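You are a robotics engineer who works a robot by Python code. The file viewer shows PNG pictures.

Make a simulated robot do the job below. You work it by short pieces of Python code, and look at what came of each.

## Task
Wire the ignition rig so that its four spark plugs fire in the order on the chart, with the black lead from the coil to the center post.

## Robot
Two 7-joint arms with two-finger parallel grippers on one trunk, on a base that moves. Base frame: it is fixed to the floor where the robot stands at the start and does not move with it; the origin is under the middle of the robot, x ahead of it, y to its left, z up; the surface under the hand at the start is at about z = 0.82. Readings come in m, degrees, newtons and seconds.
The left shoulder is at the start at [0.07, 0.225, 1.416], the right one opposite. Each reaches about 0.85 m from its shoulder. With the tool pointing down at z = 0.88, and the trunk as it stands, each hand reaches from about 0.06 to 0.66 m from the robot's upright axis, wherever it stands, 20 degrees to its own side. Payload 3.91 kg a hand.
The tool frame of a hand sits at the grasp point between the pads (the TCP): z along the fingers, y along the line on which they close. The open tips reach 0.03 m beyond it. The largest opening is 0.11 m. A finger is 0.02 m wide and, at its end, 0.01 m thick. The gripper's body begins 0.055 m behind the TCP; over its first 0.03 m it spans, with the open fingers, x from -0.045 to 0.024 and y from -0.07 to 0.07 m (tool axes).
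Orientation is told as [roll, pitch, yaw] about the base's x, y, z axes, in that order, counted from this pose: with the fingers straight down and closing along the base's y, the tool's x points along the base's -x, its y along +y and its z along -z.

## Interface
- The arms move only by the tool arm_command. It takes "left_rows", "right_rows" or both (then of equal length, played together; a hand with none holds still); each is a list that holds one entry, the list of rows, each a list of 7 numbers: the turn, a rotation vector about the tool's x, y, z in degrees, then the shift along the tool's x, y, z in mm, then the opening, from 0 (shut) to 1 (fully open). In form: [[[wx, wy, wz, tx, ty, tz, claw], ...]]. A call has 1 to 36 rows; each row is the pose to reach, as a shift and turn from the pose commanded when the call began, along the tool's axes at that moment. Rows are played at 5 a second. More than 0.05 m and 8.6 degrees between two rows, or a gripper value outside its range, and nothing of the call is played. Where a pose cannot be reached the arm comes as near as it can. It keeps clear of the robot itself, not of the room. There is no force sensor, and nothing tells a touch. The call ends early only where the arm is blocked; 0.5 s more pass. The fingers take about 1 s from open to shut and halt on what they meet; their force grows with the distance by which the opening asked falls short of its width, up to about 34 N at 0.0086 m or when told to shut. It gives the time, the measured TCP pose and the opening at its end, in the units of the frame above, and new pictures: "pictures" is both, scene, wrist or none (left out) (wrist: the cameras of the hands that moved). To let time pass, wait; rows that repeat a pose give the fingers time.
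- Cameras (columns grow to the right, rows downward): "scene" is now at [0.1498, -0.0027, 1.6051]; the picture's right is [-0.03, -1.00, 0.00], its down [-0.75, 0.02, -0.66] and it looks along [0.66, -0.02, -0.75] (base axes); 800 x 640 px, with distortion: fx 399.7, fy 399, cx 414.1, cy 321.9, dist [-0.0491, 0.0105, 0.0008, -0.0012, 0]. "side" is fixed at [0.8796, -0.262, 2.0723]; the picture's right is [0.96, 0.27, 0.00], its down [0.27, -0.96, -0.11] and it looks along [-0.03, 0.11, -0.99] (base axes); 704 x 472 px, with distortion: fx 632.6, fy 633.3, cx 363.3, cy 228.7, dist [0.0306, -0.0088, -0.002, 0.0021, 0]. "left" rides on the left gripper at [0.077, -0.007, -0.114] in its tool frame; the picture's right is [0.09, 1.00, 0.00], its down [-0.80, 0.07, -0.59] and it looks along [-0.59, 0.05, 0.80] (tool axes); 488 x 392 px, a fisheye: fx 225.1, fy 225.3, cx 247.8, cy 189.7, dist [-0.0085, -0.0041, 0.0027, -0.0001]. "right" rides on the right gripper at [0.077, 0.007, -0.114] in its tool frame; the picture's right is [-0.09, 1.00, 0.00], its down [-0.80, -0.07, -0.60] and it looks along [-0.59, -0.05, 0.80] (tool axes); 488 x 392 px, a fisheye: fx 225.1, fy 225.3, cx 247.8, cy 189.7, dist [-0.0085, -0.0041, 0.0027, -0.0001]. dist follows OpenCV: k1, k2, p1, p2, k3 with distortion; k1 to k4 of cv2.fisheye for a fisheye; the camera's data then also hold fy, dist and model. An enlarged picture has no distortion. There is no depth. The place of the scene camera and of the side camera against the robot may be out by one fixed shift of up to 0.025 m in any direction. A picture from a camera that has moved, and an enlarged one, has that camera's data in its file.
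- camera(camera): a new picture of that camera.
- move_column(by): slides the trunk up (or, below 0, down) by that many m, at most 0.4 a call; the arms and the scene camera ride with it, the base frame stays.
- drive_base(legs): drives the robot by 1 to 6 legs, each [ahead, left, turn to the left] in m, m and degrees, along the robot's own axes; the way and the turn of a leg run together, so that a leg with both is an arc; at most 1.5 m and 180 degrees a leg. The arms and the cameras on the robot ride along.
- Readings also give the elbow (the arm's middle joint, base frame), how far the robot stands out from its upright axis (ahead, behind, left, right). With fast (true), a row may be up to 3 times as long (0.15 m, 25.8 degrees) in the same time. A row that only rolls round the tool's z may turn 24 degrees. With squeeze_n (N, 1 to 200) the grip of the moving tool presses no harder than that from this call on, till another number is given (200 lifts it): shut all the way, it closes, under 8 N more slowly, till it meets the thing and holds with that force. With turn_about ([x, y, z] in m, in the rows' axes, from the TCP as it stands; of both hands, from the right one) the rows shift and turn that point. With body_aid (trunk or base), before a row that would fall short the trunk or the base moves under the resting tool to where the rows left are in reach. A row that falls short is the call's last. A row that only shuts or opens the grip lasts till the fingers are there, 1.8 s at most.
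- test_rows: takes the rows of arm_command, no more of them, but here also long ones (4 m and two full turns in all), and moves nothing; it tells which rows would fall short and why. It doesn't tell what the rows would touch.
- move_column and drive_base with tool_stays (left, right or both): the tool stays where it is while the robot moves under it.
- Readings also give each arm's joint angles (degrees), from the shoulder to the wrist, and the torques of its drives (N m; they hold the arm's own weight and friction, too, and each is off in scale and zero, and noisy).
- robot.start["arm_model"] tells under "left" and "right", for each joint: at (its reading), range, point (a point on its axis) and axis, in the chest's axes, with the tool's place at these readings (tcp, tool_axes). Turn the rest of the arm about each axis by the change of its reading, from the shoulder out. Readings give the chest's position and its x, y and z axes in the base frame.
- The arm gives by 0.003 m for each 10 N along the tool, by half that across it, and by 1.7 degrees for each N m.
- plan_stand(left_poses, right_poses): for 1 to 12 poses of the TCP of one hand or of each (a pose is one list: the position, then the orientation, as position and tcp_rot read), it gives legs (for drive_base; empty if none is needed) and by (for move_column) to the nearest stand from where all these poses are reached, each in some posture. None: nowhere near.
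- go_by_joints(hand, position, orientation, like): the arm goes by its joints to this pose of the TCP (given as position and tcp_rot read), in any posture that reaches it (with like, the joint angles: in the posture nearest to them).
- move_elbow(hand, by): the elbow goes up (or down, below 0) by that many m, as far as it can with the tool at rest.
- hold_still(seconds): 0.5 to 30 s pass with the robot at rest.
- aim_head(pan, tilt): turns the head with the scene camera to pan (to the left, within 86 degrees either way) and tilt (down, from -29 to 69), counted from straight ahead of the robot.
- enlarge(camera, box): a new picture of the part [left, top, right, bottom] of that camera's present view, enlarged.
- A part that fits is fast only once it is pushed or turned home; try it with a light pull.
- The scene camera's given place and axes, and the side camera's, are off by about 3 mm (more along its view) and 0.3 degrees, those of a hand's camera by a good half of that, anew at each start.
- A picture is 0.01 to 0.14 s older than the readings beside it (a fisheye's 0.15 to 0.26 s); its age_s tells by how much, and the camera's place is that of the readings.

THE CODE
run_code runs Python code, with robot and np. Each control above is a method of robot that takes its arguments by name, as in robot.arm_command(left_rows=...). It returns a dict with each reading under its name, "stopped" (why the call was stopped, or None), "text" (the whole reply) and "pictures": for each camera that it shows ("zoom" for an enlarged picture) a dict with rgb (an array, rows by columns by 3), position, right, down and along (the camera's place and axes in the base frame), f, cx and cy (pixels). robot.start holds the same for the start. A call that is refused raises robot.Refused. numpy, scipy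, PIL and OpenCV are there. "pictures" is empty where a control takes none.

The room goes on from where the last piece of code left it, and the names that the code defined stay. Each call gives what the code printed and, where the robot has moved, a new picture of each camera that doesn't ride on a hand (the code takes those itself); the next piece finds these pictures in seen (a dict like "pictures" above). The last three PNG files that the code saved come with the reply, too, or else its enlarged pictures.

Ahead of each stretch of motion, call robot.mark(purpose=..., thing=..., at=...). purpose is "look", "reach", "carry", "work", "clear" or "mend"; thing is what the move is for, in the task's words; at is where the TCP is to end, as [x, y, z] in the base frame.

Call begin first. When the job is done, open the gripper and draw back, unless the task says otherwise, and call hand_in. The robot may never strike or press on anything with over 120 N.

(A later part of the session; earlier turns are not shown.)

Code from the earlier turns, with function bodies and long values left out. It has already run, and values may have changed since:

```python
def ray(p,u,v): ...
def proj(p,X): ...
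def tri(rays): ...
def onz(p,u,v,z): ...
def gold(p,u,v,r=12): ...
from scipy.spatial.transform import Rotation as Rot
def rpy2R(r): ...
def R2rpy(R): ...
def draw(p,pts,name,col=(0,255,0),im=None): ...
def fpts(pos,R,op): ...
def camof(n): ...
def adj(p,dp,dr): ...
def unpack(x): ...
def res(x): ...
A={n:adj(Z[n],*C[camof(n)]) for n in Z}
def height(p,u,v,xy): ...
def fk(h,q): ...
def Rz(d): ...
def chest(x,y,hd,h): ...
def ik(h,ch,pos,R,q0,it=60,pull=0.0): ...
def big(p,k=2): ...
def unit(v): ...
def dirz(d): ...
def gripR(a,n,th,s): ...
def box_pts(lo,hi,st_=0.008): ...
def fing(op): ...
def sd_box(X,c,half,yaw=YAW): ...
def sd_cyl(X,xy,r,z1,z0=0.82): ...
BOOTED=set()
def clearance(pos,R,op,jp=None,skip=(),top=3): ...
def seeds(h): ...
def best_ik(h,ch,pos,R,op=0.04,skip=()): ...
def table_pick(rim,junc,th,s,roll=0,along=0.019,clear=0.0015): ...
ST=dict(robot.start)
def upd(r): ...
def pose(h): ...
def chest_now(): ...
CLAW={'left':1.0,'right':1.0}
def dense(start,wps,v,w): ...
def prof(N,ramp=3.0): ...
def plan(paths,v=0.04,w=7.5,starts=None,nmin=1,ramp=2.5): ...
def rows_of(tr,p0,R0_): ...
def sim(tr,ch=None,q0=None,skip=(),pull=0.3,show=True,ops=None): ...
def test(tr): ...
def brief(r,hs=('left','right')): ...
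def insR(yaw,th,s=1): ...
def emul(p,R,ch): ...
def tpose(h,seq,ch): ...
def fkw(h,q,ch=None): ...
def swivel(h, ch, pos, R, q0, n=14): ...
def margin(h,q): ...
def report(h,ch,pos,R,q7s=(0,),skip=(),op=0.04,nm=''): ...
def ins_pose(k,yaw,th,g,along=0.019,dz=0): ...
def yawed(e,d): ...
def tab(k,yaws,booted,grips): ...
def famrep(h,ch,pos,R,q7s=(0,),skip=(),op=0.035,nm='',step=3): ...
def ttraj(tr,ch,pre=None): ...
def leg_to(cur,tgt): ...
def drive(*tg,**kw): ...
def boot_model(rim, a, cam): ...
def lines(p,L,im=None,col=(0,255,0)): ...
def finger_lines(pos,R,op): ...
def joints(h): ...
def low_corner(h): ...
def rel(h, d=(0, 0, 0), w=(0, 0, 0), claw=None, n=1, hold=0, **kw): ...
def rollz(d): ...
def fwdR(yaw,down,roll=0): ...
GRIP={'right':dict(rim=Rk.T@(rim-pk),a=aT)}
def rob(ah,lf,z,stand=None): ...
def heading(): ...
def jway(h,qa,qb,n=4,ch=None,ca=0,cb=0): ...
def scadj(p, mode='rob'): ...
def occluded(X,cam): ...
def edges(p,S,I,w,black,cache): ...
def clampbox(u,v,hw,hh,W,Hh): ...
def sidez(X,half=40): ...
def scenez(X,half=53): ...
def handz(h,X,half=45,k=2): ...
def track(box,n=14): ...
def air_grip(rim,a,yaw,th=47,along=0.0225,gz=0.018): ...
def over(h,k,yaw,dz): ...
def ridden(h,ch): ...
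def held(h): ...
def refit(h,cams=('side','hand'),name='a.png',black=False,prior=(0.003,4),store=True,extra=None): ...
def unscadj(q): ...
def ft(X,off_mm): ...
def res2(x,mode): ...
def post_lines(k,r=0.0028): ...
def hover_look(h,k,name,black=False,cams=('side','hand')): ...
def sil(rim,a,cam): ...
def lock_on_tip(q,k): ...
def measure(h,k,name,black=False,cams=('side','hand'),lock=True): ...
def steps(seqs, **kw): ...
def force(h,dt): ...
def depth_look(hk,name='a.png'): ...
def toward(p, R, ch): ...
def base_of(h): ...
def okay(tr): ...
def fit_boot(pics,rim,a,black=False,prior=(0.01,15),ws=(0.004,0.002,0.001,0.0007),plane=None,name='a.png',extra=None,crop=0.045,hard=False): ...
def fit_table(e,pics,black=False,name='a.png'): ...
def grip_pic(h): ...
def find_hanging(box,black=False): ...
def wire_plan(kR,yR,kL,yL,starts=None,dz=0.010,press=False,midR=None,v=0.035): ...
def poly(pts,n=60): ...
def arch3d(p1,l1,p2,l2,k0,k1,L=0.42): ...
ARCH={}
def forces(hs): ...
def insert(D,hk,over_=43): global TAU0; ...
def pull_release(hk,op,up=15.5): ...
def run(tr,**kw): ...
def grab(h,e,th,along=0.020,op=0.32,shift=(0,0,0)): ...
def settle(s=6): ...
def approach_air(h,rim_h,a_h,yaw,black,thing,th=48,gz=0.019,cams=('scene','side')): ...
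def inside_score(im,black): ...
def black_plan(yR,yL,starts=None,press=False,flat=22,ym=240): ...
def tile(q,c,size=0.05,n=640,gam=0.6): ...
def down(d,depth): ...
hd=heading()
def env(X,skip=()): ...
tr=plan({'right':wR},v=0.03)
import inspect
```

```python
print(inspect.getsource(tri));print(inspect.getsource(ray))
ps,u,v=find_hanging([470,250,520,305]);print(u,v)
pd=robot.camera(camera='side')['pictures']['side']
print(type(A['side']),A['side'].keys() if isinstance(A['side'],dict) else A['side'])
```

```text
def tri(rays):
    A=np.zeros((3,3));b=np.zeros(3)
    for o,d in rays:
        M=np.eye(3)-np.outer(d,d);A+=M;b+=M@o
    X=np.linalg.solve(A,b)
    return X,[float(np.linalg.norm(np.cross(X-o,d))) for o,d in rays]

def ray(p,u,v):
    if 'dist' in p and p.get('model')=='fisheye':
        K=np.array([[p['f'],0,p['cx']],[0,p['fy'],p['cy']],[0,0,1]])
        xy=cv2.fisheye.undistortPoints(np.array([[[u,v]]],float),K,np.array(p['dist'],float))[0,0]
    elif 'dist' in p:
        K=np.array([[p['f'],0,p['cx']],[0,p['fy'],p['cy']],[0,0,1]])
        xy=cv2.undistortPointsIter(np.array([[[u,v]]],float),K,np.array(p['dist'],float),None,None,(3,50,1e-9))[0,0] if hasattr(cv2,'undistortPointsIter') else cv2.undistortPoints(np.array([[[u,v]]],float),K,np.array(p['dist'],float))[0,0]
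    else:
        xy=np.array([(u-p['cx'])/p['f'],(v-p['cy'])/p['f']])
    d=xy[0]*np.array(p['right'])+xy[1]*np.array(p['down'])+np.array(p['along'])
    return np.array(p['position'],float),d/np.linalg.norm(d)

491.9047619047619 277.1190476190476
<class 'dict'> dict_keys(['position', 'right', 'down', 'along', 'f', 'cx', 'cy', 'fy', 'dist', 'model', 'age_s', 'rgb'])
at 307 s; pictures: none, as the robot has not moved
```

```python
X,e=tri([ray(ps,u,v),ray(A['side'],311.5,321)]);print(X,e)
pics=[scenez(X),sidez(X),handz('left',X,36,1)]
rim_h,a_h=fit_boot(pics,X+[0,0,-0.02],[0,0,-1],prior=(0.012,15),ws=(0.008,0.006,0.004,0.002,0.001,0.0007),name='a.png')
pics=[scenez(X),sidez(X),handz('left',X,36,1)]
rim_h,a_h=fit_boot(pics,rim_h,a_h,prior=(0.012,15),ws=(0.008,0.006,0.004,0.002,0.001,0.0007),name='b.png')
refit('right',cams=('side','hand'),name='c.png',store=False)
```

```text
[ 0.8096 -0.3115  1.1852] [0.0018568721961799632, 0.0018568721961798095]
boot rim [ 0.8129 -0.3105  1.1644] axis [ 0.0497 -0.0468 -0.9977] tilt 3.9 moved [ 3.3  0.9 -0.8  3.6  1.6] sd [0.08 0.11 0.1  0.19 0.37] n [48, 43, 20]
boot rim [ 0.8129 -0.3104  1.1644] axis [ 0.0494 -0.0496 -0.9975] tilt 4.0 moved [-0.   0.2 -0.1  0.   0.2] sd [0.08 0.09 0.1  0.2  0.37] n [42, 36, 22]
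boot rim [ 0.6587 -0.3811  1.526 ] axis [-0.7494 -0.3898 -0.5353] tilt 57.6 moved [ 2.   0.3  0.5 -0.3 -0.4] sd [0.13 0.28 0.11 0.33 0.61] n [17, 35]
right in tool {'rim': array([0.0182, 0.0006, 0.0304]), 'a': array([ 0.9525, -0.003 ,  0.3045])} theta 17.7
at 316 s; pictures: a.png, b.png, c.png
```

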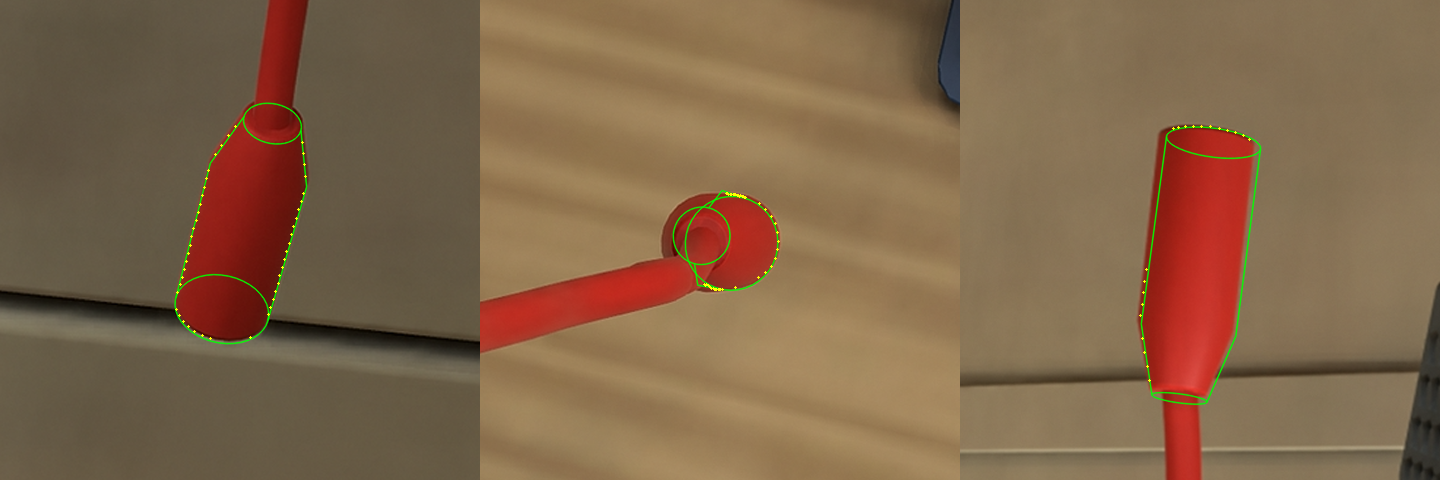

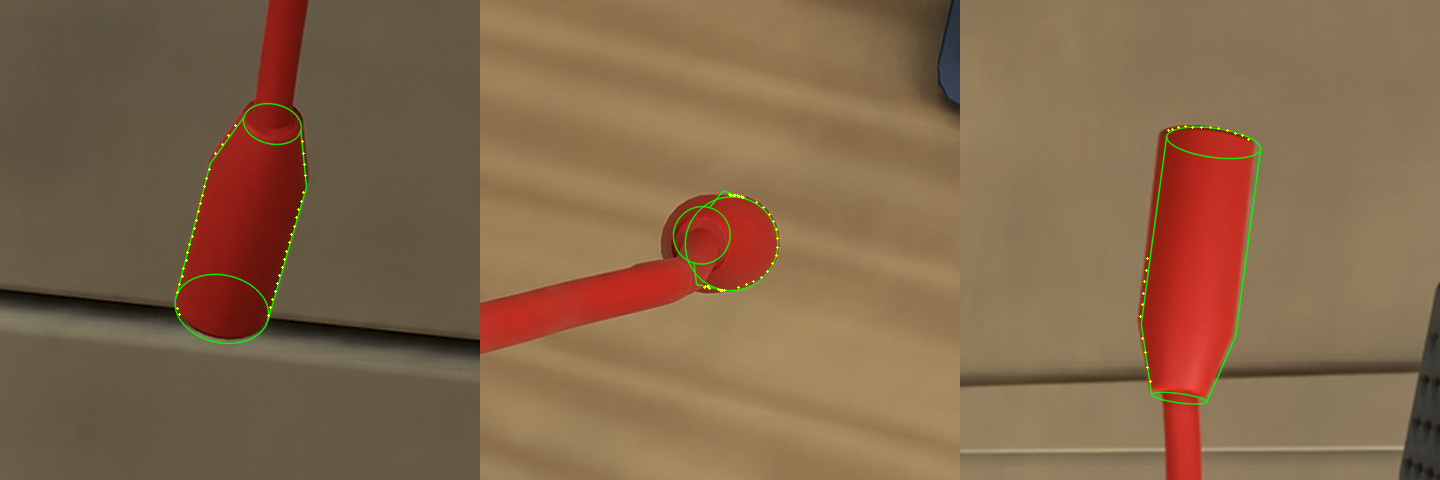

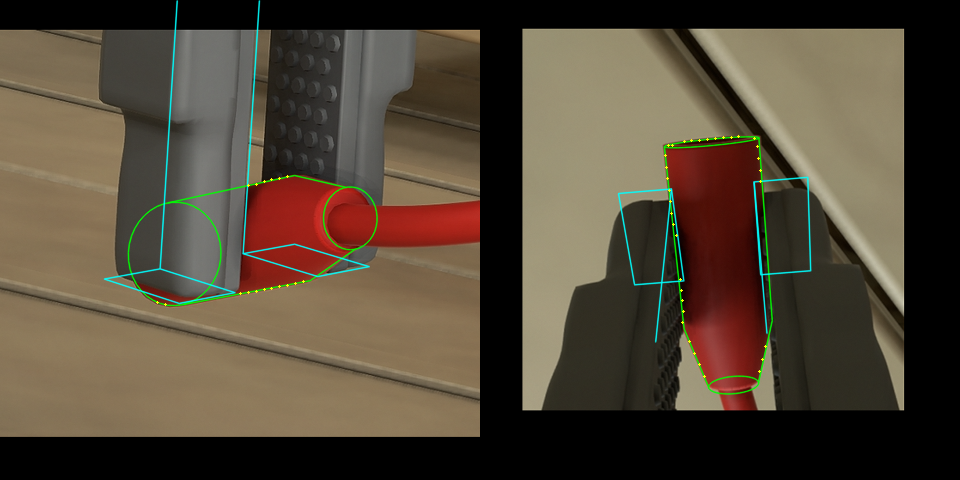

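```python
GRIP['right']=dict(rim=np.array([0.0185,0,0.0304]),a=unit([0.9525,0,0.3045]))
def fakegrip(th,gz=0.019):
    pg,Rg,n=air_grip(rim_h,a_h,hd-30,th=th,along=0.0225,gz=gz);return dict(rim=Rg.T@(rim_h-pg),a=Rg.T@a_h)
for yw in (250,260,270,280,290,300,310):
    p,R=over('right','D',yw,-0.032);print('R',yw,[clearance(p,R,op,None,('D',),4) for op in(0.018,0.025)])
for th in(30,38,45):
    GRIP['left']=fakegrip(th);print(th,GRIP['left'])
    for yw in (180,195,205,215,225,240):
        p,R=over('left','2',yw,-0.032);print(' L',yw,clearance(p,R,0.033,None,('2',),4))
```

```text
R 250 [[(0.007, 'fing', 'pC'), (0.012, 'fing', 'cap'), (0.019, 'fing', 'pY'), (0.031, 'fing', 'pB')], [(0.004, 'fing', 'pC'), (0.012, 'fing', 'cap'), (0.016, 'fing', 'pY'), (0.031, 'fing', 'archCK')]]
R 260 [[(0.008, 'fing', 'pC'), (0.012, 'fing', 'cap'), (0.023, 'fing', 'pY'), (0.033, 'fing', 'archCK')], [(0.005, 'fing', 'pC'), (0.012, 'fing', 'cap'), (0.019, 'fing', 'pY'), (0.032, 'fing', 'archCK')]]
R 270 [[(0.009, 'fing', 'pC'), (0.012, 'fing', 'cap'), (0.023, 'fing', 'pY'), (0.034, 'fing', 'archCK')], [(0.008, 'fing', 'pC'), (0.012, 'fing', 'cap'), (0.02, 'fing', 'pY'), (0.033, 'fing', 'archCK')]]
R 280 [[(0.012, 'fing', 'cap'), (0.012, 'fing', 'pC'), (0.023, 'fing', 'pY'), (0.035, 'fing', 'archCK')], [(0.012, 'fing', 'cap'), (0.012, 'fing', 'pC'), (0.02, 'fing', 'pY'), (0.035, 'fing', 'archCK')]]
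R 290 [[(0.012, 'fing', 'cap'), (0.015, 'fing', 'pC'), (0.024, 'fing', 'pY'), (0.033, 'fing', 'pB')], [(0.012, 'fing', 'cap'), (0.015, 'fing', 'pC'), (0.02, 'fing', 'pY'), (0.033, 'fing', 'pB')]]
R 300 [[(0.012, 'fing', 'cap'), (0.018, 'fing', 'pC'), (0.025, 'fing', 'pY'), (0.03, 'fing', 'pB')], [(0.012, 'fing', 'cap'), (0.018, 'fing', 'pC'), (0.022, 'fing', 'pY'), (0.029, 'fing', 'pB')]]
R 310 [[(-0.004, 'wrist', 'chart'), (0.012, 'fing', 'cap'), (0.019, 'fing', 'pC'), (0.027, 'fing', 'pB')], [(-0.004, 'wrist', 'chart'), (0.012, 'fing', 'cap'), (0.02, 'fing', 'pC'), (0.025, 'fing', 'pY')]]
30 {'rim': array([ 0.0195, -0.    ,  0.0303]), 'a': array([0.866, 0.   , 0.5  ])}
 L 180 [(0.013, 'body', 'p1'), (0.02, 'cam', 'block'), (0.021, 'wrist', 'p1'), (0.029, 'fing', 'p1')]
 L 195 [(0.012, 'body', 'p1'), (0.019, 'cam', 'block'), (0.024, 'wrist', 'p1'), (0.026, 'fing', 'p1')]
 L 205 [(0.009, 'body', 'p1'), (0.019, 'cam', 'block'), (0.023, 'fing', 'p1'), (0.031, 'wrist', 'p1')]
 L 215 [(0.007, 'body', 'p1'), (0.025, 'cam', 'block'), (0.025, 'fing', 'p1'), (0.032, 'fing', 'block')]
 L 225 [(0.007, 'body', 'p1'), (0.03, 'body', 'archA3'), (0.031, 'fing', 'p1'), (0.032, 'fing', 'block')]
 L 240 [(0.01, 'body', 'archA3'), (0.013, 'body', 'pA'), (0.026, 'body', 'p1'), (0.03, 'wrist', 'archA3')]
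38 {'rim': array([ 0.0177, -0.    ,  0.0329]), 'a': array([0.788 , 0.    , 0.6157])}
 L 180 [(0.024, 'body', 'p1'), (0.031, 'fing', 'block'), (0.034, 'wrist', 'p1'), (0.035, 'cam', 'p1')]
 L 195 [(0.022, 'body', 'p1'), (0.031, 'fing', 'block'), (0.036, 'fing', 'p1'), (0.036, 'wrist', 'p1')]
 L 205 [(0.02, 'body', 'p1'), (0.031, 'fing', 'block'), (0.033, 'fing', 'p1'), (0.041, 'cam', 'block')]
 L 215 [(0.018, 'body', 'p1'), (0.031, 'fing', 'block'), (0.033, 'fing', 'p1'), (0.039, 'body', 'archA3')]
 L 225 [(0.017, 'body', 'p1'), (0.028, 'body', 'archA3'), (0.031, 'fing', 'block'), (0.034, 'body', 'pA')]
 L 240 [(0.007, 'body', 'archA3'), (0.017, 'body', 'pA'), (0.022, 'wrist', 'archA3'), (0.029, 'body', 'p1')]
45 {'rim': array([ 0.0159, -0.    ,  0.0349]), 'a': array([0.7071, 0.    , 0.7071])}
 L 180 [(0.031, 'fing', 'block'), (0.033, 'body', 'p1'), (0.041, 'cam', 'p1'), (0.045, 'wrist', 'p1')]
 L 195 [(0.031, 'fing', 'block'), (0.032, 'body', 'p1'), (0.042, 'cam', 'p1'), (0.045, 'fing', 'p1')]
 L 205 [(0.029, 'body', 'p1'), (0.031, 'fing', 'block'), (0.042, 'fing', 'p1'), (0.046, 'body', 'archA3')]
 L 215 [(0.027, 'body', 'p1'), (0.031, 'fing', 'block'), (0.037, 'body', 'archA3'), (0.04, 'fing', 'p1')]
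 L 225 [(0.025, 'body', 'archA3'), (0.026, 'body', 'p1'), (0.031, 'fing', 'block'), (0.036, 'body', 'pA')]
 L 240 [(0.006, 'body', 'archA3'), (0.015, 'wrist', 'archA3'), (0.023, 'body', 'pA'), (0.031, 'fing', 'block')]
at 316 s; pictures: none, as the robot has not moved
```

```python
yawA=hd-30
rim_h,a_h=approach_air('left',rim_h,a_h,yawA,False,'red lead, free boot',th=45,gz=0.019)
```

```text
boot rim [ 0.8128 -0.3103  1.1645] axis [ 0.0528 -0.0709 -0.9961] tilt 5.1 moved [-0.   0.   0.1  0.6  1.1] sd [0.08 0.1  0.1  0.2  0.37] n [38, 31, 34]
left 6 rows err 0.0 limit margin 13 q [ 58.  10. -61.  94. -58. -60.  97.] elbow [1.14 0.06 1.27] [(('cam', 'archB4'), (0.088, 3)), (('fing', 'archB4'), (0.09, 0)), (('body', 'archB4'), (0.098, 3))]
every row is in reach
t 325.6 stopped: None
  left [0.8258, -0.2459, 1.1994] [5.4, -47.9, -110.8] op 0.0468 q [56.8, 10.0, -59.2, 95.0, -58.8, -60.8, 96.6] elb [1.1356, 0.0671, 1.2623]
  err left [-3.3  1.2  2.5] mm [ 0.14  0.42 -0.35]
boot rim [ 0.813  -0.3095  1.1624] axis [ 0.0528 -0.0024 -0.9986] tilt 3.0 moved [ 0.1  0.8 -2.1 -1.3 -3.7] sd [0.07 0.1  0.08 0.18 0.32] n [48, 54]
boot rim [ 0.8111 -0.3109  1.1614] axis [ 0.0595  0.0066 -0.9982] tilt 3.4 moved [-1.8 -1.4 -1.   0.2 -0.6] sd [0.09 0.11 0.09 0.19 0.35] n [46, 54]
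at 327 s; pictures: scene, side, b.png, a.png
```

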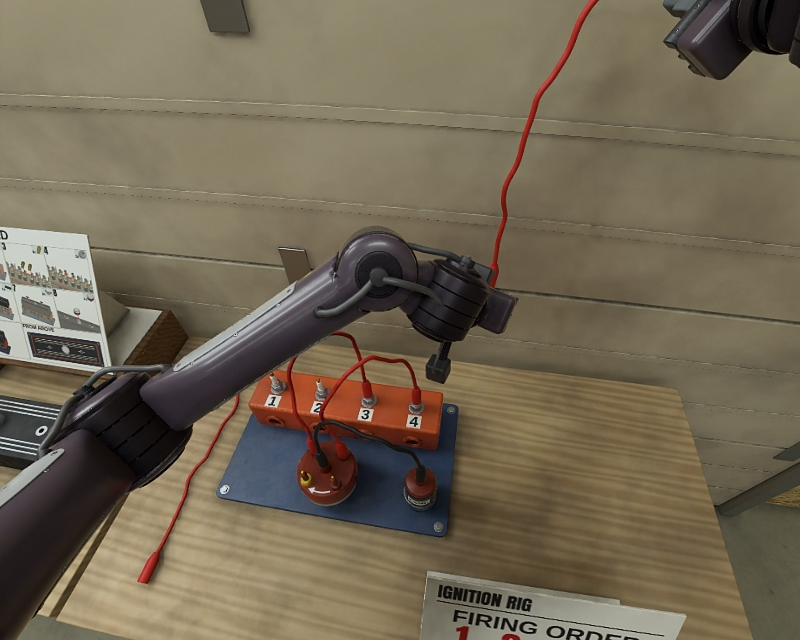

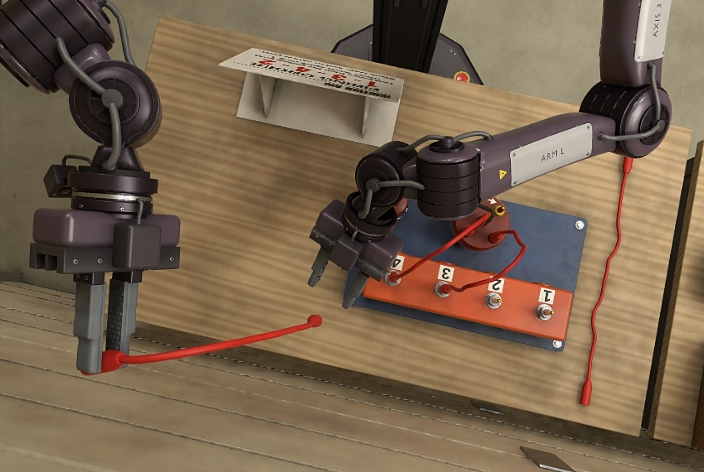

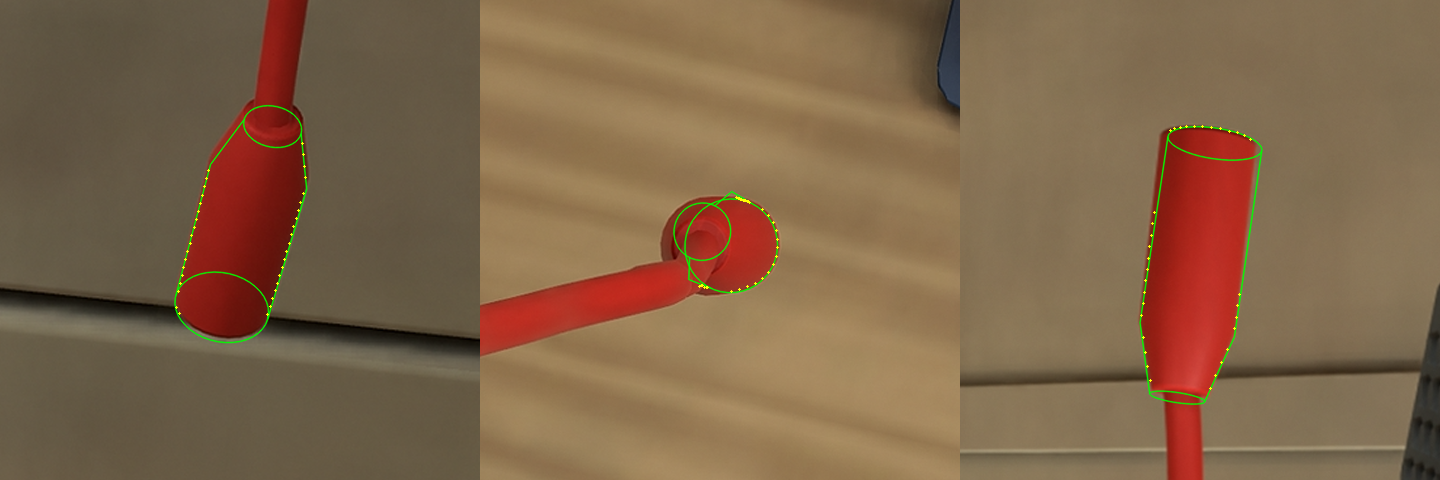

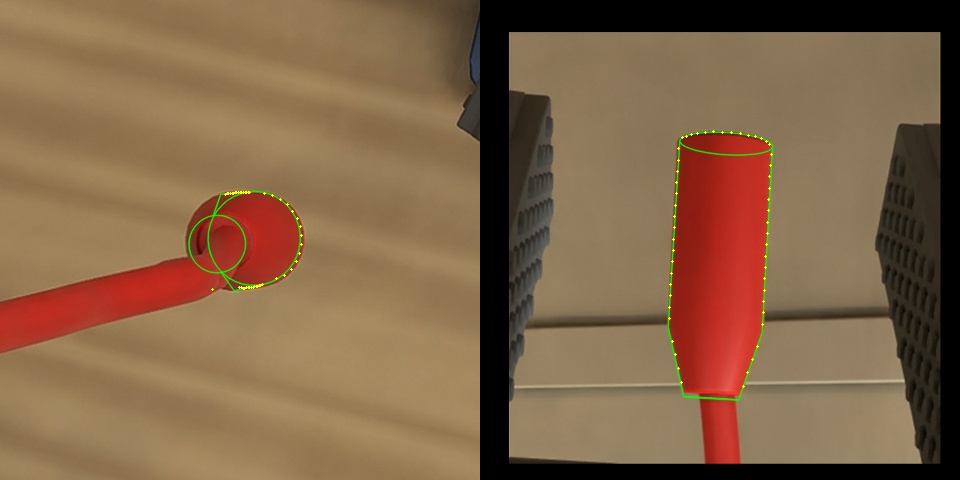

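```python
Ms=[]
for i in range(4):
    c=rim_h-a_h*0.02;Ms.append(fit_boot([sidez(c),handz('left',c,42,1)],rim_h,a_h,prior=(0.004,4),ws=(0.006,0.004,0.002,0.001,0.0007)))
rim_h=np.mean([m[0] for m in Ms],0);a_h=unit(np.mean([m[1] for m in Ms],0));print(rim_h,a_h)
pg,Rg,n=air_grip(rim_h,a_h,yawA,th=45,along=0.0225,gz=0.019)
tr=plan({'left':[(pg,Rg,0.36)]},v=0.02,w=4)
if okay(tr):
    robot.mark(purpose='reach',thing='red lead, free boot',at=pg.tolist());run(tr)
    c=rim_h-a_h*0.02;r2,a2=fit_boot([sidez(c),handz('left',c,48,1)],rim_h,a_h,prior=(0.004,4),ws=(0.006,0.004,0.002,0.001,0.0007),extra=finger_lines(*pose('left'),ST['left_opening']))
    p,R=pose('left');print(R.T@(r2-p),R.T@a2,'want',Rg.T@(rim_h-pg))
```

```text
boot rim [ 0.8122 -0.3103  1.1617] axis [ 0.0612  0.0083 -0.9981] tilt 3.5 moved [ 1.1  0.6  0.3  0.1 -0.1] sd [0.09 0.1  0.09 0.19 0.34] n [46, 54]
boot rim [ 0.8122 -0.3103  1.1616] axis [ 0.061   0.008  -0.9981] tilt 3.5 moved [ 1.1  0.6  0.3  0.1 -0.1] sd [0.09 0.1  0.09 0.19 0.33] n [47, 54]
boot rim [ 0.8122 -0.3103  1.1617] axis [ 0.0602  0.0084 -0.9981] tilt 3.5 moved [ 1.1  0.6  0.3  0.  -0.1] sd [0.09 0.1  0.09 0.19 0.34] n [46, 54]
boot rim [ 0.8122 -0.3103  1.1617] axis [ 0.0605  0.0089 -0.9981] tilt 3.5 moved [ 1.1  0.6  0.3  0.  -0.1] sd [0.09 0.1  0.09 0.19 0.34] n [47, 54]
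[ 0.8122 -0.3103  1.1617] [ 0.0607  0.0084 -0.9981]
every row is in reach
t 338.5 stopped: None
  left [0.8151, -0.2962, 1.1981] [4.6, -43.6, -109.5] op 0.041 q [61.9, 1.8, -57.4, 77.9, -58.9, -56.8, 91.7] elb [1.099, 0.0398, 1.2814]
  err left [1.3 1.5 0.2] mm [-0.17 -0.08  0.11]
boot rim [ 0.8121 -0.3108  1.1628] axis [ 0.0448 -0.0145 -0.9989] tilt 2.7 moved [-0.2 -0.5  1.2 -0.4  1.5] sd [0.11 0.12 0.09 0.2  0.4 ] n [31, 54]
[ 0.0136 -0.0009  0.0358] [ 0.6898 -0.011   0.7239] want [ 0.0159 -0.      0.0349]
at 339 s; pictures: scene, side, a.png
```

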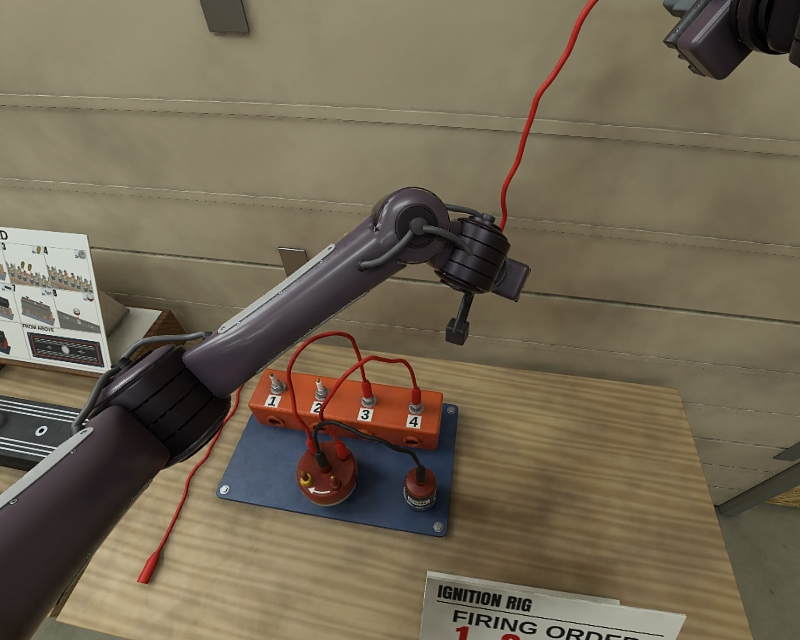

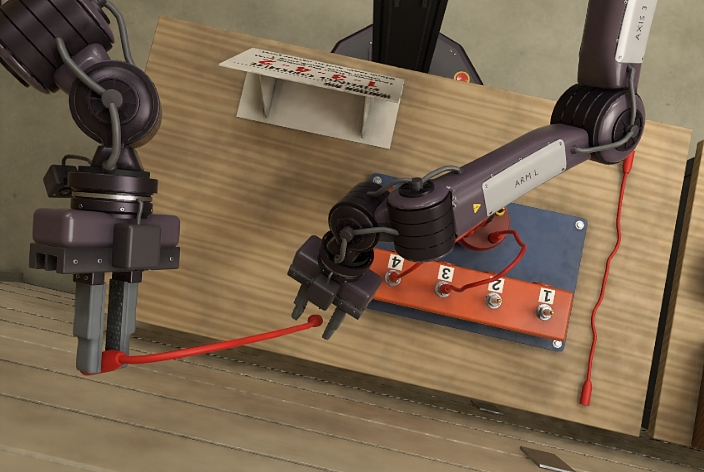

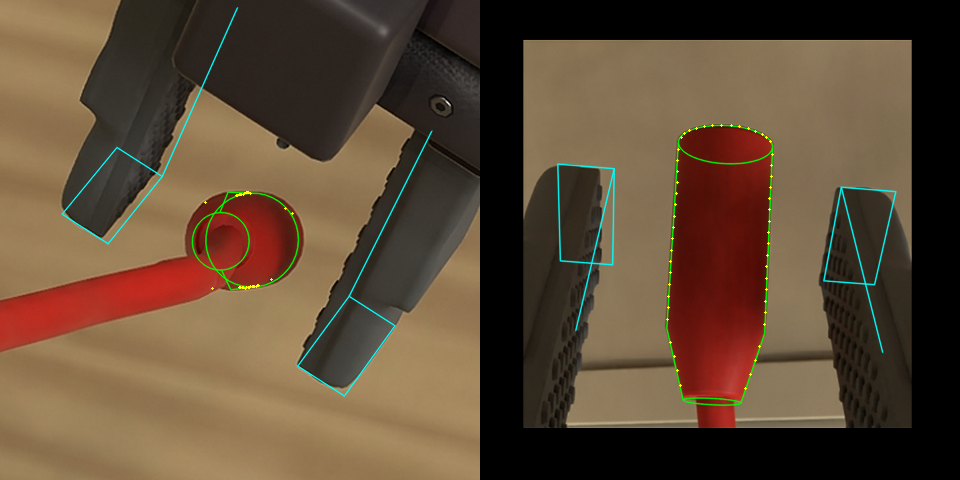

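```python
d=R@((R.T@(r2-p)-Rg.T@(rim_h-pg))*[0.8,0.5,0.8])*1000;print(d)
steps({'left':[(*d,0.30),(*d,0.0),(*d,0.0)]})
GRIP['left']=dict(rim=Rg.T@(rim_h-pg),a=Rg.T@a_h)
refit('left');refit('left',name='b.png')
```

```text
[-0.9601 -1.5835  0.7446]
t 343.6 stopped None
  left moved [-0.8 -2.4 -0.1] asked [-1.  -1.6  0.7] turn [ 0.2  0.  -0.3] op 0.0156 tau [17.14, -3.69, 6.76, 4.88, 1.23, -0.08, -0.11] dF [-1.3 -0.1 -0.6]
boot rim [ 0.8109 -0.3104  1.1631] axis [ 0.063  -0.0089 -0.998 ] tilt 3.6 moved [-1.8  0.8  1.3  0.4  1. ] sd [0.11 0.11 0.09 0.2  0.28] n [21, 39]
left in tool {'rim': array([ 0.0151, -0.0019,  0.0337]), 'a': array([0.6951, 0.0059, 0.7189])} theta 46.0
boot rim [ 0.8109 -0.3102  1.1632] axis [ 0.0643 -0.0046 -0.9979] tilt 3.7 moved [ 0.1  0.2  0.1 -0.  -0.3] sd [0.12 0.19 0.1  0.21 0.51] n [25, 39]
left in tool {'rim': array([ 0.0152, -0.0019,  0.0335]), 'a': array([0.6983, 0.006 , 0.7158])} theta 45.7
at 346 s; pictures: scene, side, a.png, b.png
```

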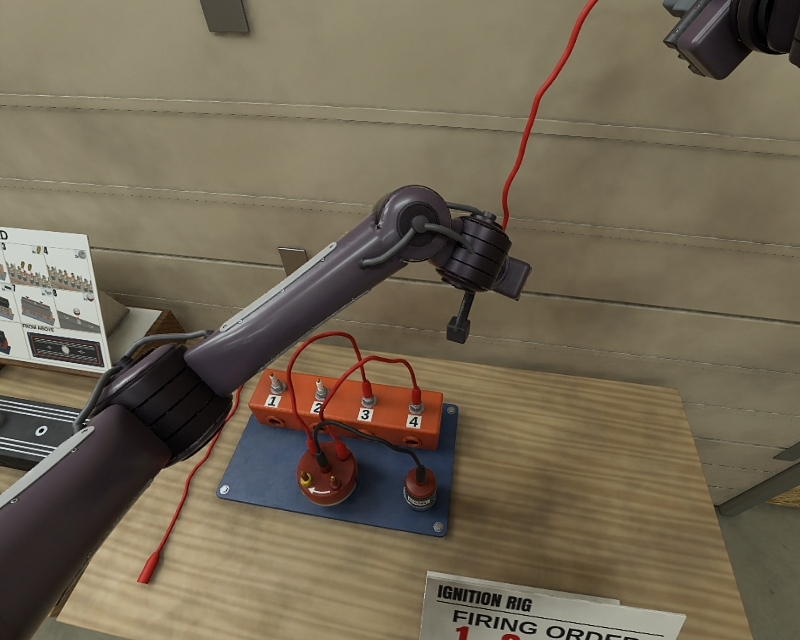

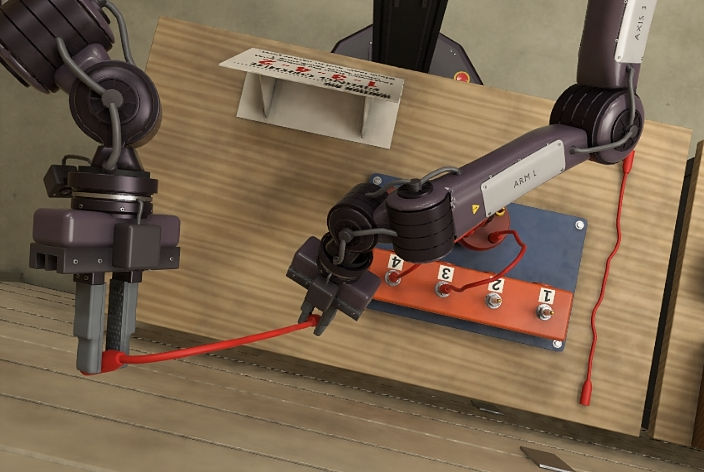

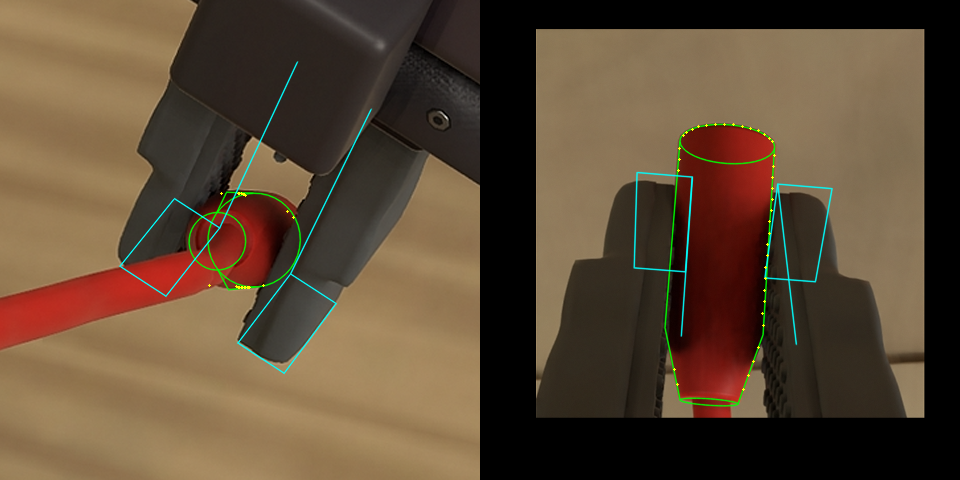

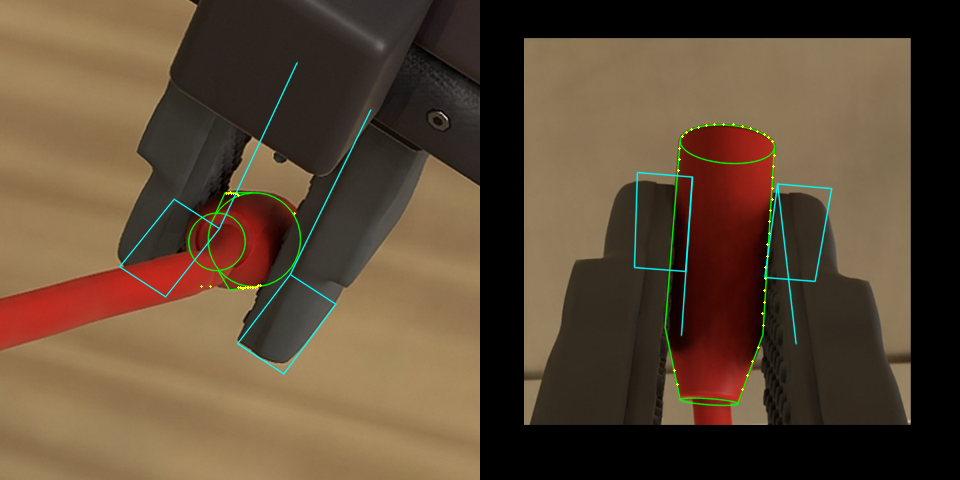

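```python
GRIP['left']['rim'][1]=0;GRIP['left']['a']=unit(GRIP['left']['a']*[1,0,1])
def slerp(R0,R1,f): return (Rot.from_matrix(R0)*Rot.from_rotvec(f*Rot.from_matrix(R0.T@R1).as_rotvec())).as_matrix()
def bootclr(h,t,skip=()):
    o=[]
    for i,(p,R,c) in enumerate(t):
        r_=p+R@GRIP[h]['rim'];a_=R@GRIP[h]['a'];X=r_-a_*np.linspace(0.005,0.046,5)[:,None]
        for k,d in env(X,skip).items(): o.append((round(float(d.min()-0.009),3),k,i))
    u={}
    for a,k,i in sorted(o): u.setdefault(k,(a,i))
    return list(u.items())[:3]
def d2_plan(s,yR=285,yL=210,press=False):
    pr,Rr=over('right','D',yR,0.010);pl,Rl=over('left','2',yL,0.010)
    r0,R0=s['right'][:2];l0,L0=s['left'][:2]
    wR=[(np.array([0.90,-0.075,1.33]),slerp(R0,Rr,0.5),0),(pr+[-0.012,0.022,0.17],slerp(R0,Rr,0.88),0),(pr+[-0.003,0.012,0.07],Rr,0),(pr,Rr,0)]
    wL=[(np.array([0.97,-0.17,1.255]),slerp(L0,Rl,0.25),0),(np.array([1.12,-0.21,1.225]),slerp(L0,Rl,0.7),0),(pl+[0.025,-0.012,0.11],Rl,0),(pl+[0.005,0,0.04],Rl,0),(pl,Rl,0)]
    if press: wR.append((pr-[0,0,0.042],Rr,0));wL.append((pl-[0,0,0.042],Rl,0))
    return plan({'right':wR,'left':wL},starts=s,v=0.035)
for S in [(1.10,0.47,-100),(1.10,0.50,-100),(1.13,0.48,-102),(1.07,0.47,-98)]:
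    ch=chest(*S,0);s={h:ridden(h,ch) for h in('left','right')};print(S,[np.round(s[h][0],3) for h in s])
    t=d2_plan(s,press=True);sim(t,ch=ch,skip=('D','2'),pull=0.05)
    print(bootclr('left',t['left'],('2',)),bootclr('right',t['right'],('D',)))
    print('sep',np.round([np.linalg.norm(a[0]-b[0]) for a,b in zip(t['left'],t['right'])],2))
    print(ttraj(t,ch)[:300])
```

```text
(1.1, 0.47, -100) [array([ 0.86 , -0.1  ,  1.203]), array([ 0.708, -0.086,  1.546])]
right 24 rows err 0.0 limit margin 15 q [  34.   27. -101.   81.   46.  -22.   52.] elbow [0.72 0.31 1.18] [(('fing', 'cap'), (0.012, 23)), (('fing', 'pC'), (0.014, 21)), (('fing', 'archCK'), (0.015, 20)), (('fing', 'pY'), (0.023, 23))]
left 24 rows err 0.0 limit margin 14 q [ 46.  28. -57.  57. -40.  -3.  40.] elbow [1.4  0.14 1.24] [(('body', 'archA3'), (0.022, 18)), (('body', 'p1'), (0.028, 23)), (('fing', 'block'), (0.029, 23)), (('fing', 'archA3'), (0.051, 14))]
between arms 0.114 7
[('block', (0.019, 23)), ('archA3', (0.063, 9)), ('archB4', (0.073, 4))] [('cap', (0.0, 23)), ('archCK', (0.016, 20)), ('pC', (0.019, 21))]
sep [0.37 0.35 0.31 0.28 0.26 0.24 0.22 0.21 0.21 0.21 0.21 0.23 0.24 0.25 0.25 0.25 0.25 0.24 0.22 0.21 0.21 0.2  0.21 0.21]
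every row is in reach
(1.1, 0.5, -100) [array([ 0.86 , -0.07 ,  1.203]), array([ 0.708, -0.056,  1.546])]
right 24 rows err 0.0 limit margin 20 q [ 33.  25. -96.  77.  41. -19.  53.] elbow [0.73 0.34 1.18] [(('fing', 'cap'), (0.012, 23)), (('fing', 'pC'), (0.014, 21)), (('fing', 'archCK'), (0.015, 20)), (('fing', 'pY'), (0.023, 23))]
left 24 rows err 0.0 limit margin 17 q [ 51.  23. -57.  44. -42.   1.  36.] elbow [1.37 0.15 1.25] [(('body', 'archA3'), (0.023, 18)), (('body', 'p1'), (0.028, 23)), (('fing', 'block'), (0.029, 23)), (('fing', 'archA3'), (0.052, 14))]
between arms 0.102 7
[('block', (0.019, 23)), ('archA3', (0.063, 10)), ('archB4', (0.072, 5))] [('cap', (0.0, 23)), ('archCK', (0.016, 20)), ('pC', (0.019, 21))]
sep [0.37 0.35 0.31 0.28 0.25 0.23 0.22 0.21 0.2  0.2  0.2  0.22 0.24 0.24 0.25 0.25 0.25 0.24 0.22 0.21 0.21 0.2  0.21 0.21]
every row is in reach
(1.13, 0.48, -102) [array([ 0.87 , -0.081,  1.203]), array([ 0.718, -0.062,  1.546])]
right 24 rows err 0.0 limit margin 17 q [ 28.  29. -89.  81.  38. -15.  48.] elbow [0.74 0.36 1.18] [(('fing', 'cap'), (0.012, 23)), (('fing', 'pC'), (0.014, 21)), (('fing', 'archCK'), (0.015, 20)), (('fing', 'pY'), (0.023, 23))]
left 24 rows err 0.0 limit margin 16 q [ 47.  26. -56.  54. -39.  -4.  40.] elbow [1.41 0.14 1.24] [(('body', 'archA3'), (0.022, 18)), (('body', 'p1'), (0.028, 23)), (('fing', 'block'), (0.029, 23)), (('fing', 'archA3'), (0.051, 14))]
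between arms 0.11 7
[('block', (0.019, 23)), ('archA3', (0.064, 9)), ('archB4', (0.072, 4))] [('cap', (0.0, 23)), ('archCK', (0.016, 20)), ('pC', (0.019, 21))]
sep [0.37 0.35 0.31 0.28 0.25 0.23 0.22 0.21 0.2  0.2  0.21 0.22 0.24 0.25 0.25 0.25 0.25 0.24 0.22 0.21 0.21 0.2  0.21 0.21]
every row is in reach
(1.07, 0.47, -98) [array([ 0.85 , -0.108,  1.203]), array([ 0.697, -0.1  ,  1.546])]
right 24 rows err 0.0 limit margin 15 q [  40.   23. -112.   79.   53.  -30.   58.] elbow [0.71 0.27 1.19] [(('fing', 'cap'), (0.012, 23)), (('fing', 'pC'), (0.014, 21)), (('fing', 'archCK'), (0.015, 20)), (('fing', 'pY'), (0.023, 23))]
left 24 rows err 0.0 limit margin 14 q [ 47.  29. -58.  55. -42.  -1.  38.] elbow [1.38 0.15 1.24] [(('body', 'archA3'), (0.022, 18)), (('body', 'p1'), (0.028, 23)), (('fing', 'block'), (0.029, 23)), (('fing', 'archA3'), (0.052, 14))]
between arms 0.113 7
[('block', (0.019, 23)), ('archA3', (0.064, 9)), ('archB4', (0.073, 5))] [('cap', (0.0, 23)), ('archCK', (0.016, 20)), ('pC', (0.019, 21))]
sep [0.37 0.35 0.31 0.28 0.26 0.24 0.22 0.21 0.21 0.21 0.21 0.23 0.24 0.25 0.25 0.25 0.25 0.24 0.22 0.21 0.21 0.2  0.21 0.21]
every row is in reach
at 359 s; pictures: scene, side
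```

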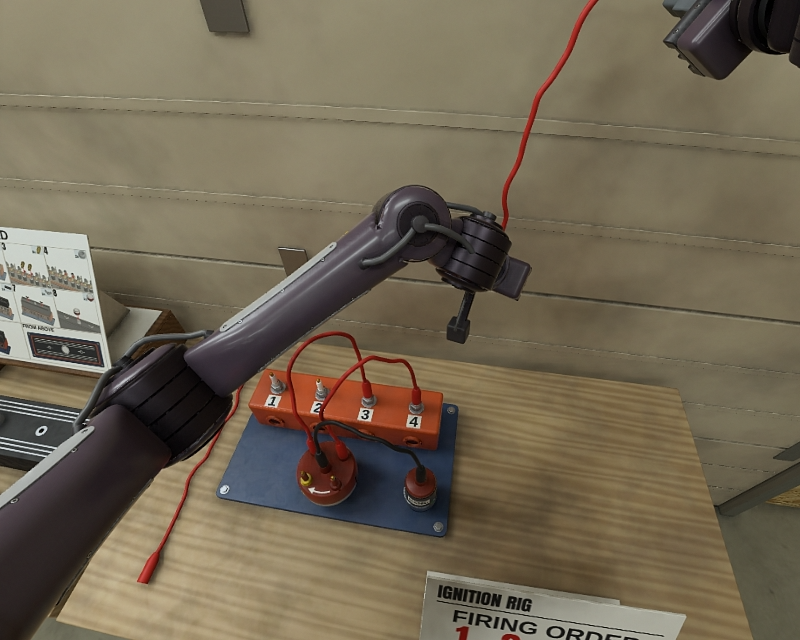

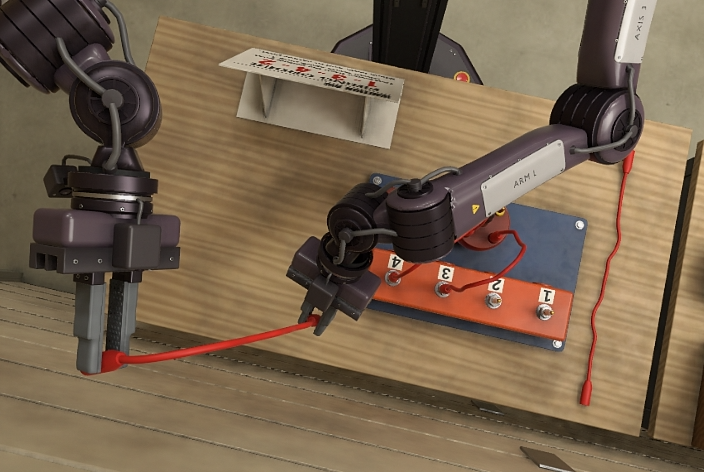

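```python
from scipy.interpolate import CubicSpline
def spl(P,n=60):
    P=np.array(P,float);s=np.r_[0,np.cumsum(np.linalg.norm(np.diff(P,axis=0),axis=1))];return CubicSpline(s,P)(np.linspace(0,s[-1],n))
Gs={h:dict(GRIP[h]) for h in GRIP}
ARCH['D2']=spl([[1.0147,-0.039,0.96],[1.0147,-0.039,1.01],[1.02,-0.045,1.08],[1.055,-0.12,1.16],[1.092,-0.195,1.09],[1.0965,-0.2,1.03],[1.0965,-0.2,0.98]]);BOOTED|={'D','2'}
try:
    for th in(20,30,38,45):
        GRIP['right']=fakegrip(th);print('R th',th)
        for yw in (240,250,260,270,280): p,R=over('right','Y',yw,-0.032);print('  ',yw,clearance(p,R,0.025,None,('Y',),4))
    for th in(20,45):
        GRIP['left']=fakegrip(th) if th>20 else dict(Gs['right']);print('L th',th)
        for yw in (190,205,220,235,250): p,R=over('left','1',yw,-0.032);print('  ',yw,clearance(p,R,0.033,None,('1',),4))
finally:
    GRIP.update(Gs);D2g=ARCH.pop('D2');BOOTED-={'D','2'}
```

```text
R th 20
   240 [(0.013, 'fing', 'cap'), (0.014, 'fing', 'pC'), (0.017, 'fing', 'pD'), (0.022, 'fing', 'pA')]
   250 [(0.011, 'fing', 'pC'), (0.013, 'fing', 'cap'), (0.017, 'fing', 'pD'), (0.026, 'fing', 'pA')]
   260 [(0.009, 'fing', 'pC'), (0.013, 'fing', 'cap'), (0.019, 'fing', 'pD'), (0.028, 'fing', 'pA')]
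   270 [(0.005, 'fing', 'pC'), (0.013, 'fing', 'cap'), (0.019, 'fing', 'pD'), (0.026, 'fing', 'archD2')]
   280 [(0.002, 'fing', 'pC'), (0.013, 'fing', 'cap'), (0.016, 'fing', 'pD'), (0.023, 'fing', 'archD2')]
R th 30
   240 [(0.012, 'fing', 'cap'), (0.013, 'fing', 'pC'), (0.017, 'fing', 'pD'), (0.021, 'fing', 'pA')]
   250 [(0.011, 'fing', 'pC'), (0.012, 'fing', 'cap'), (0.017, 'fing', 'pD'), (0.025, 'fing', 'pA')]
   260 [(0.008, 'fing', 'pC'), (0.012, 'fing', 'cap'), (0.019, 'fing', 'pD'), (0.027, 'fing', 'archD2')]
   270 [(0.004, 'fing', 'pC'), (0.012, 'fing', 'cap'), (0.018, 'fing', 'pD'), (0.024, 'fing', 'archD2')]
   280 [(0.001, 'fing', 'pC'), (0.012, 'fing', 'cap'), (0.015, 'fing', 'pD'), (0.022, 'fing', 'archD2')]
R th 38
   240 [(0.012, 'fing', 'cap'), (0.013, 'fing', 'pC'), (0.016, 'fing', 'pD'), (0.021, 'fing', 'pA')]
   250 [(0.01, 'fing', 'pC'), (0.012, 'fing', 'cap'), (0.017, 'fing', 'pD'), (0.024, 'fing', 'pA')]
   260 [(0.008, 'fing', 'pC'), (0.012, 'fing', 'cap'), (0.019, 'fing', 'pD'), (0.026, 'fing', 'archD2')]
   270 [(0.004, 'fing', 'pC'), (0.012, 'fing', 'cap'), (0.017, 'fing', 'pD'), (0.023, 'fing', 'archD2')]
   280 [(0.001, 'fing', 'pC'), (0.012, 'fing', 'cap'), (0.015, 'fing', 'pD'), (0.021, 'fing', 'archD2')]
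R th 45
   240 [(0.012, 'fing', 'cap'), (0.013, 'fing', 'pC'), (0.016, 'fing', 'pD'), (0.021, 'fing', 'pA')]
   250 [(0.01, 'fing', 'pC'), (0.012, 'fing', 'cap'), (0.017, 'fing', 'pD'), (0.024, 'fing', 'pA')]
   260 [(0.008, 'fing', 'pC'), (0.012, 'fing', 'cap'), (0.019, 'fing', 'pD'), (0.025, 'fing', 'archD2')]
   270 [(0.004, 'fing', 'pC'), (0.012, 'fing', 'cap'), (0.016, 'fing', 'pD'), (0.023, 'fing', 'archD2')]
   280 [(0.001, 'fing', 'pC'), (0.012, 'fing', 'cap'), (0.015, 'fing', 'pD'), (0.021, 'fing', 'archD2')]
L th 20
   190 [(0.031, 'fing', 'block'), (0.052, 'body', 'block'), (0.062, 'wrist', 'bench2'), (0.076, 'fing', 'p2')]
   205 [(0.031, 'fing', 'block'), (0.048, 'body', 'block'), (0.07, 'fing', 'p2'), (0.073, 'wrist', 'bench2')]
   220 [(0.031, 'fing', 'block'), (0.047, 'body', 'block'), (0.064, 'fing', 'p2'), (0.069, 'wrist', 'block')]
   235 [(0.031, 'fing', 'block'), (0.047, 'body', 'block'), (0.059, 'fing', 'p2'), (0.069, 'cam', 'plate')]
   250 [(0.031, 'fing', 'block'), (0.049, 'body', 'block'), (0.057, 'fing', 'p2'), (0.067, 'fing', 'archD2')]
L th 45
   190 [(0.031, 'fing', 'block'), (0.069, 'fing', 'p2'), (0.08, 'fing', 'archD2'), (0.082, 'body', 'block')]
   205 [(0.031, 'fing', 'block'), (0.064, 'fing', 'p2'), (0.074, 'fing', 'archD2'), (0.081, 'body', 'block')]
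   220 [(0.031, 'fing', 'block'), (0.058, 'fing', 'p2'), (0.069, 'fing', 'archD2'), (0.081, 'body', 'block')]
   235 [(0.031, 'fing', 'block'), (0.055, 'fing', 'p2'), (0.067, 'fing', 'archD2'), (0.081, 'body', 'block')]
   250 [(0.031, 'fing', 'block'), (0.055, 'fing', 'p2'), (0.064, 'fing', 'archD2'), (0.072, 'body', 'archD2')]
at 359 s; pictures: none, as the robot has not moved
```

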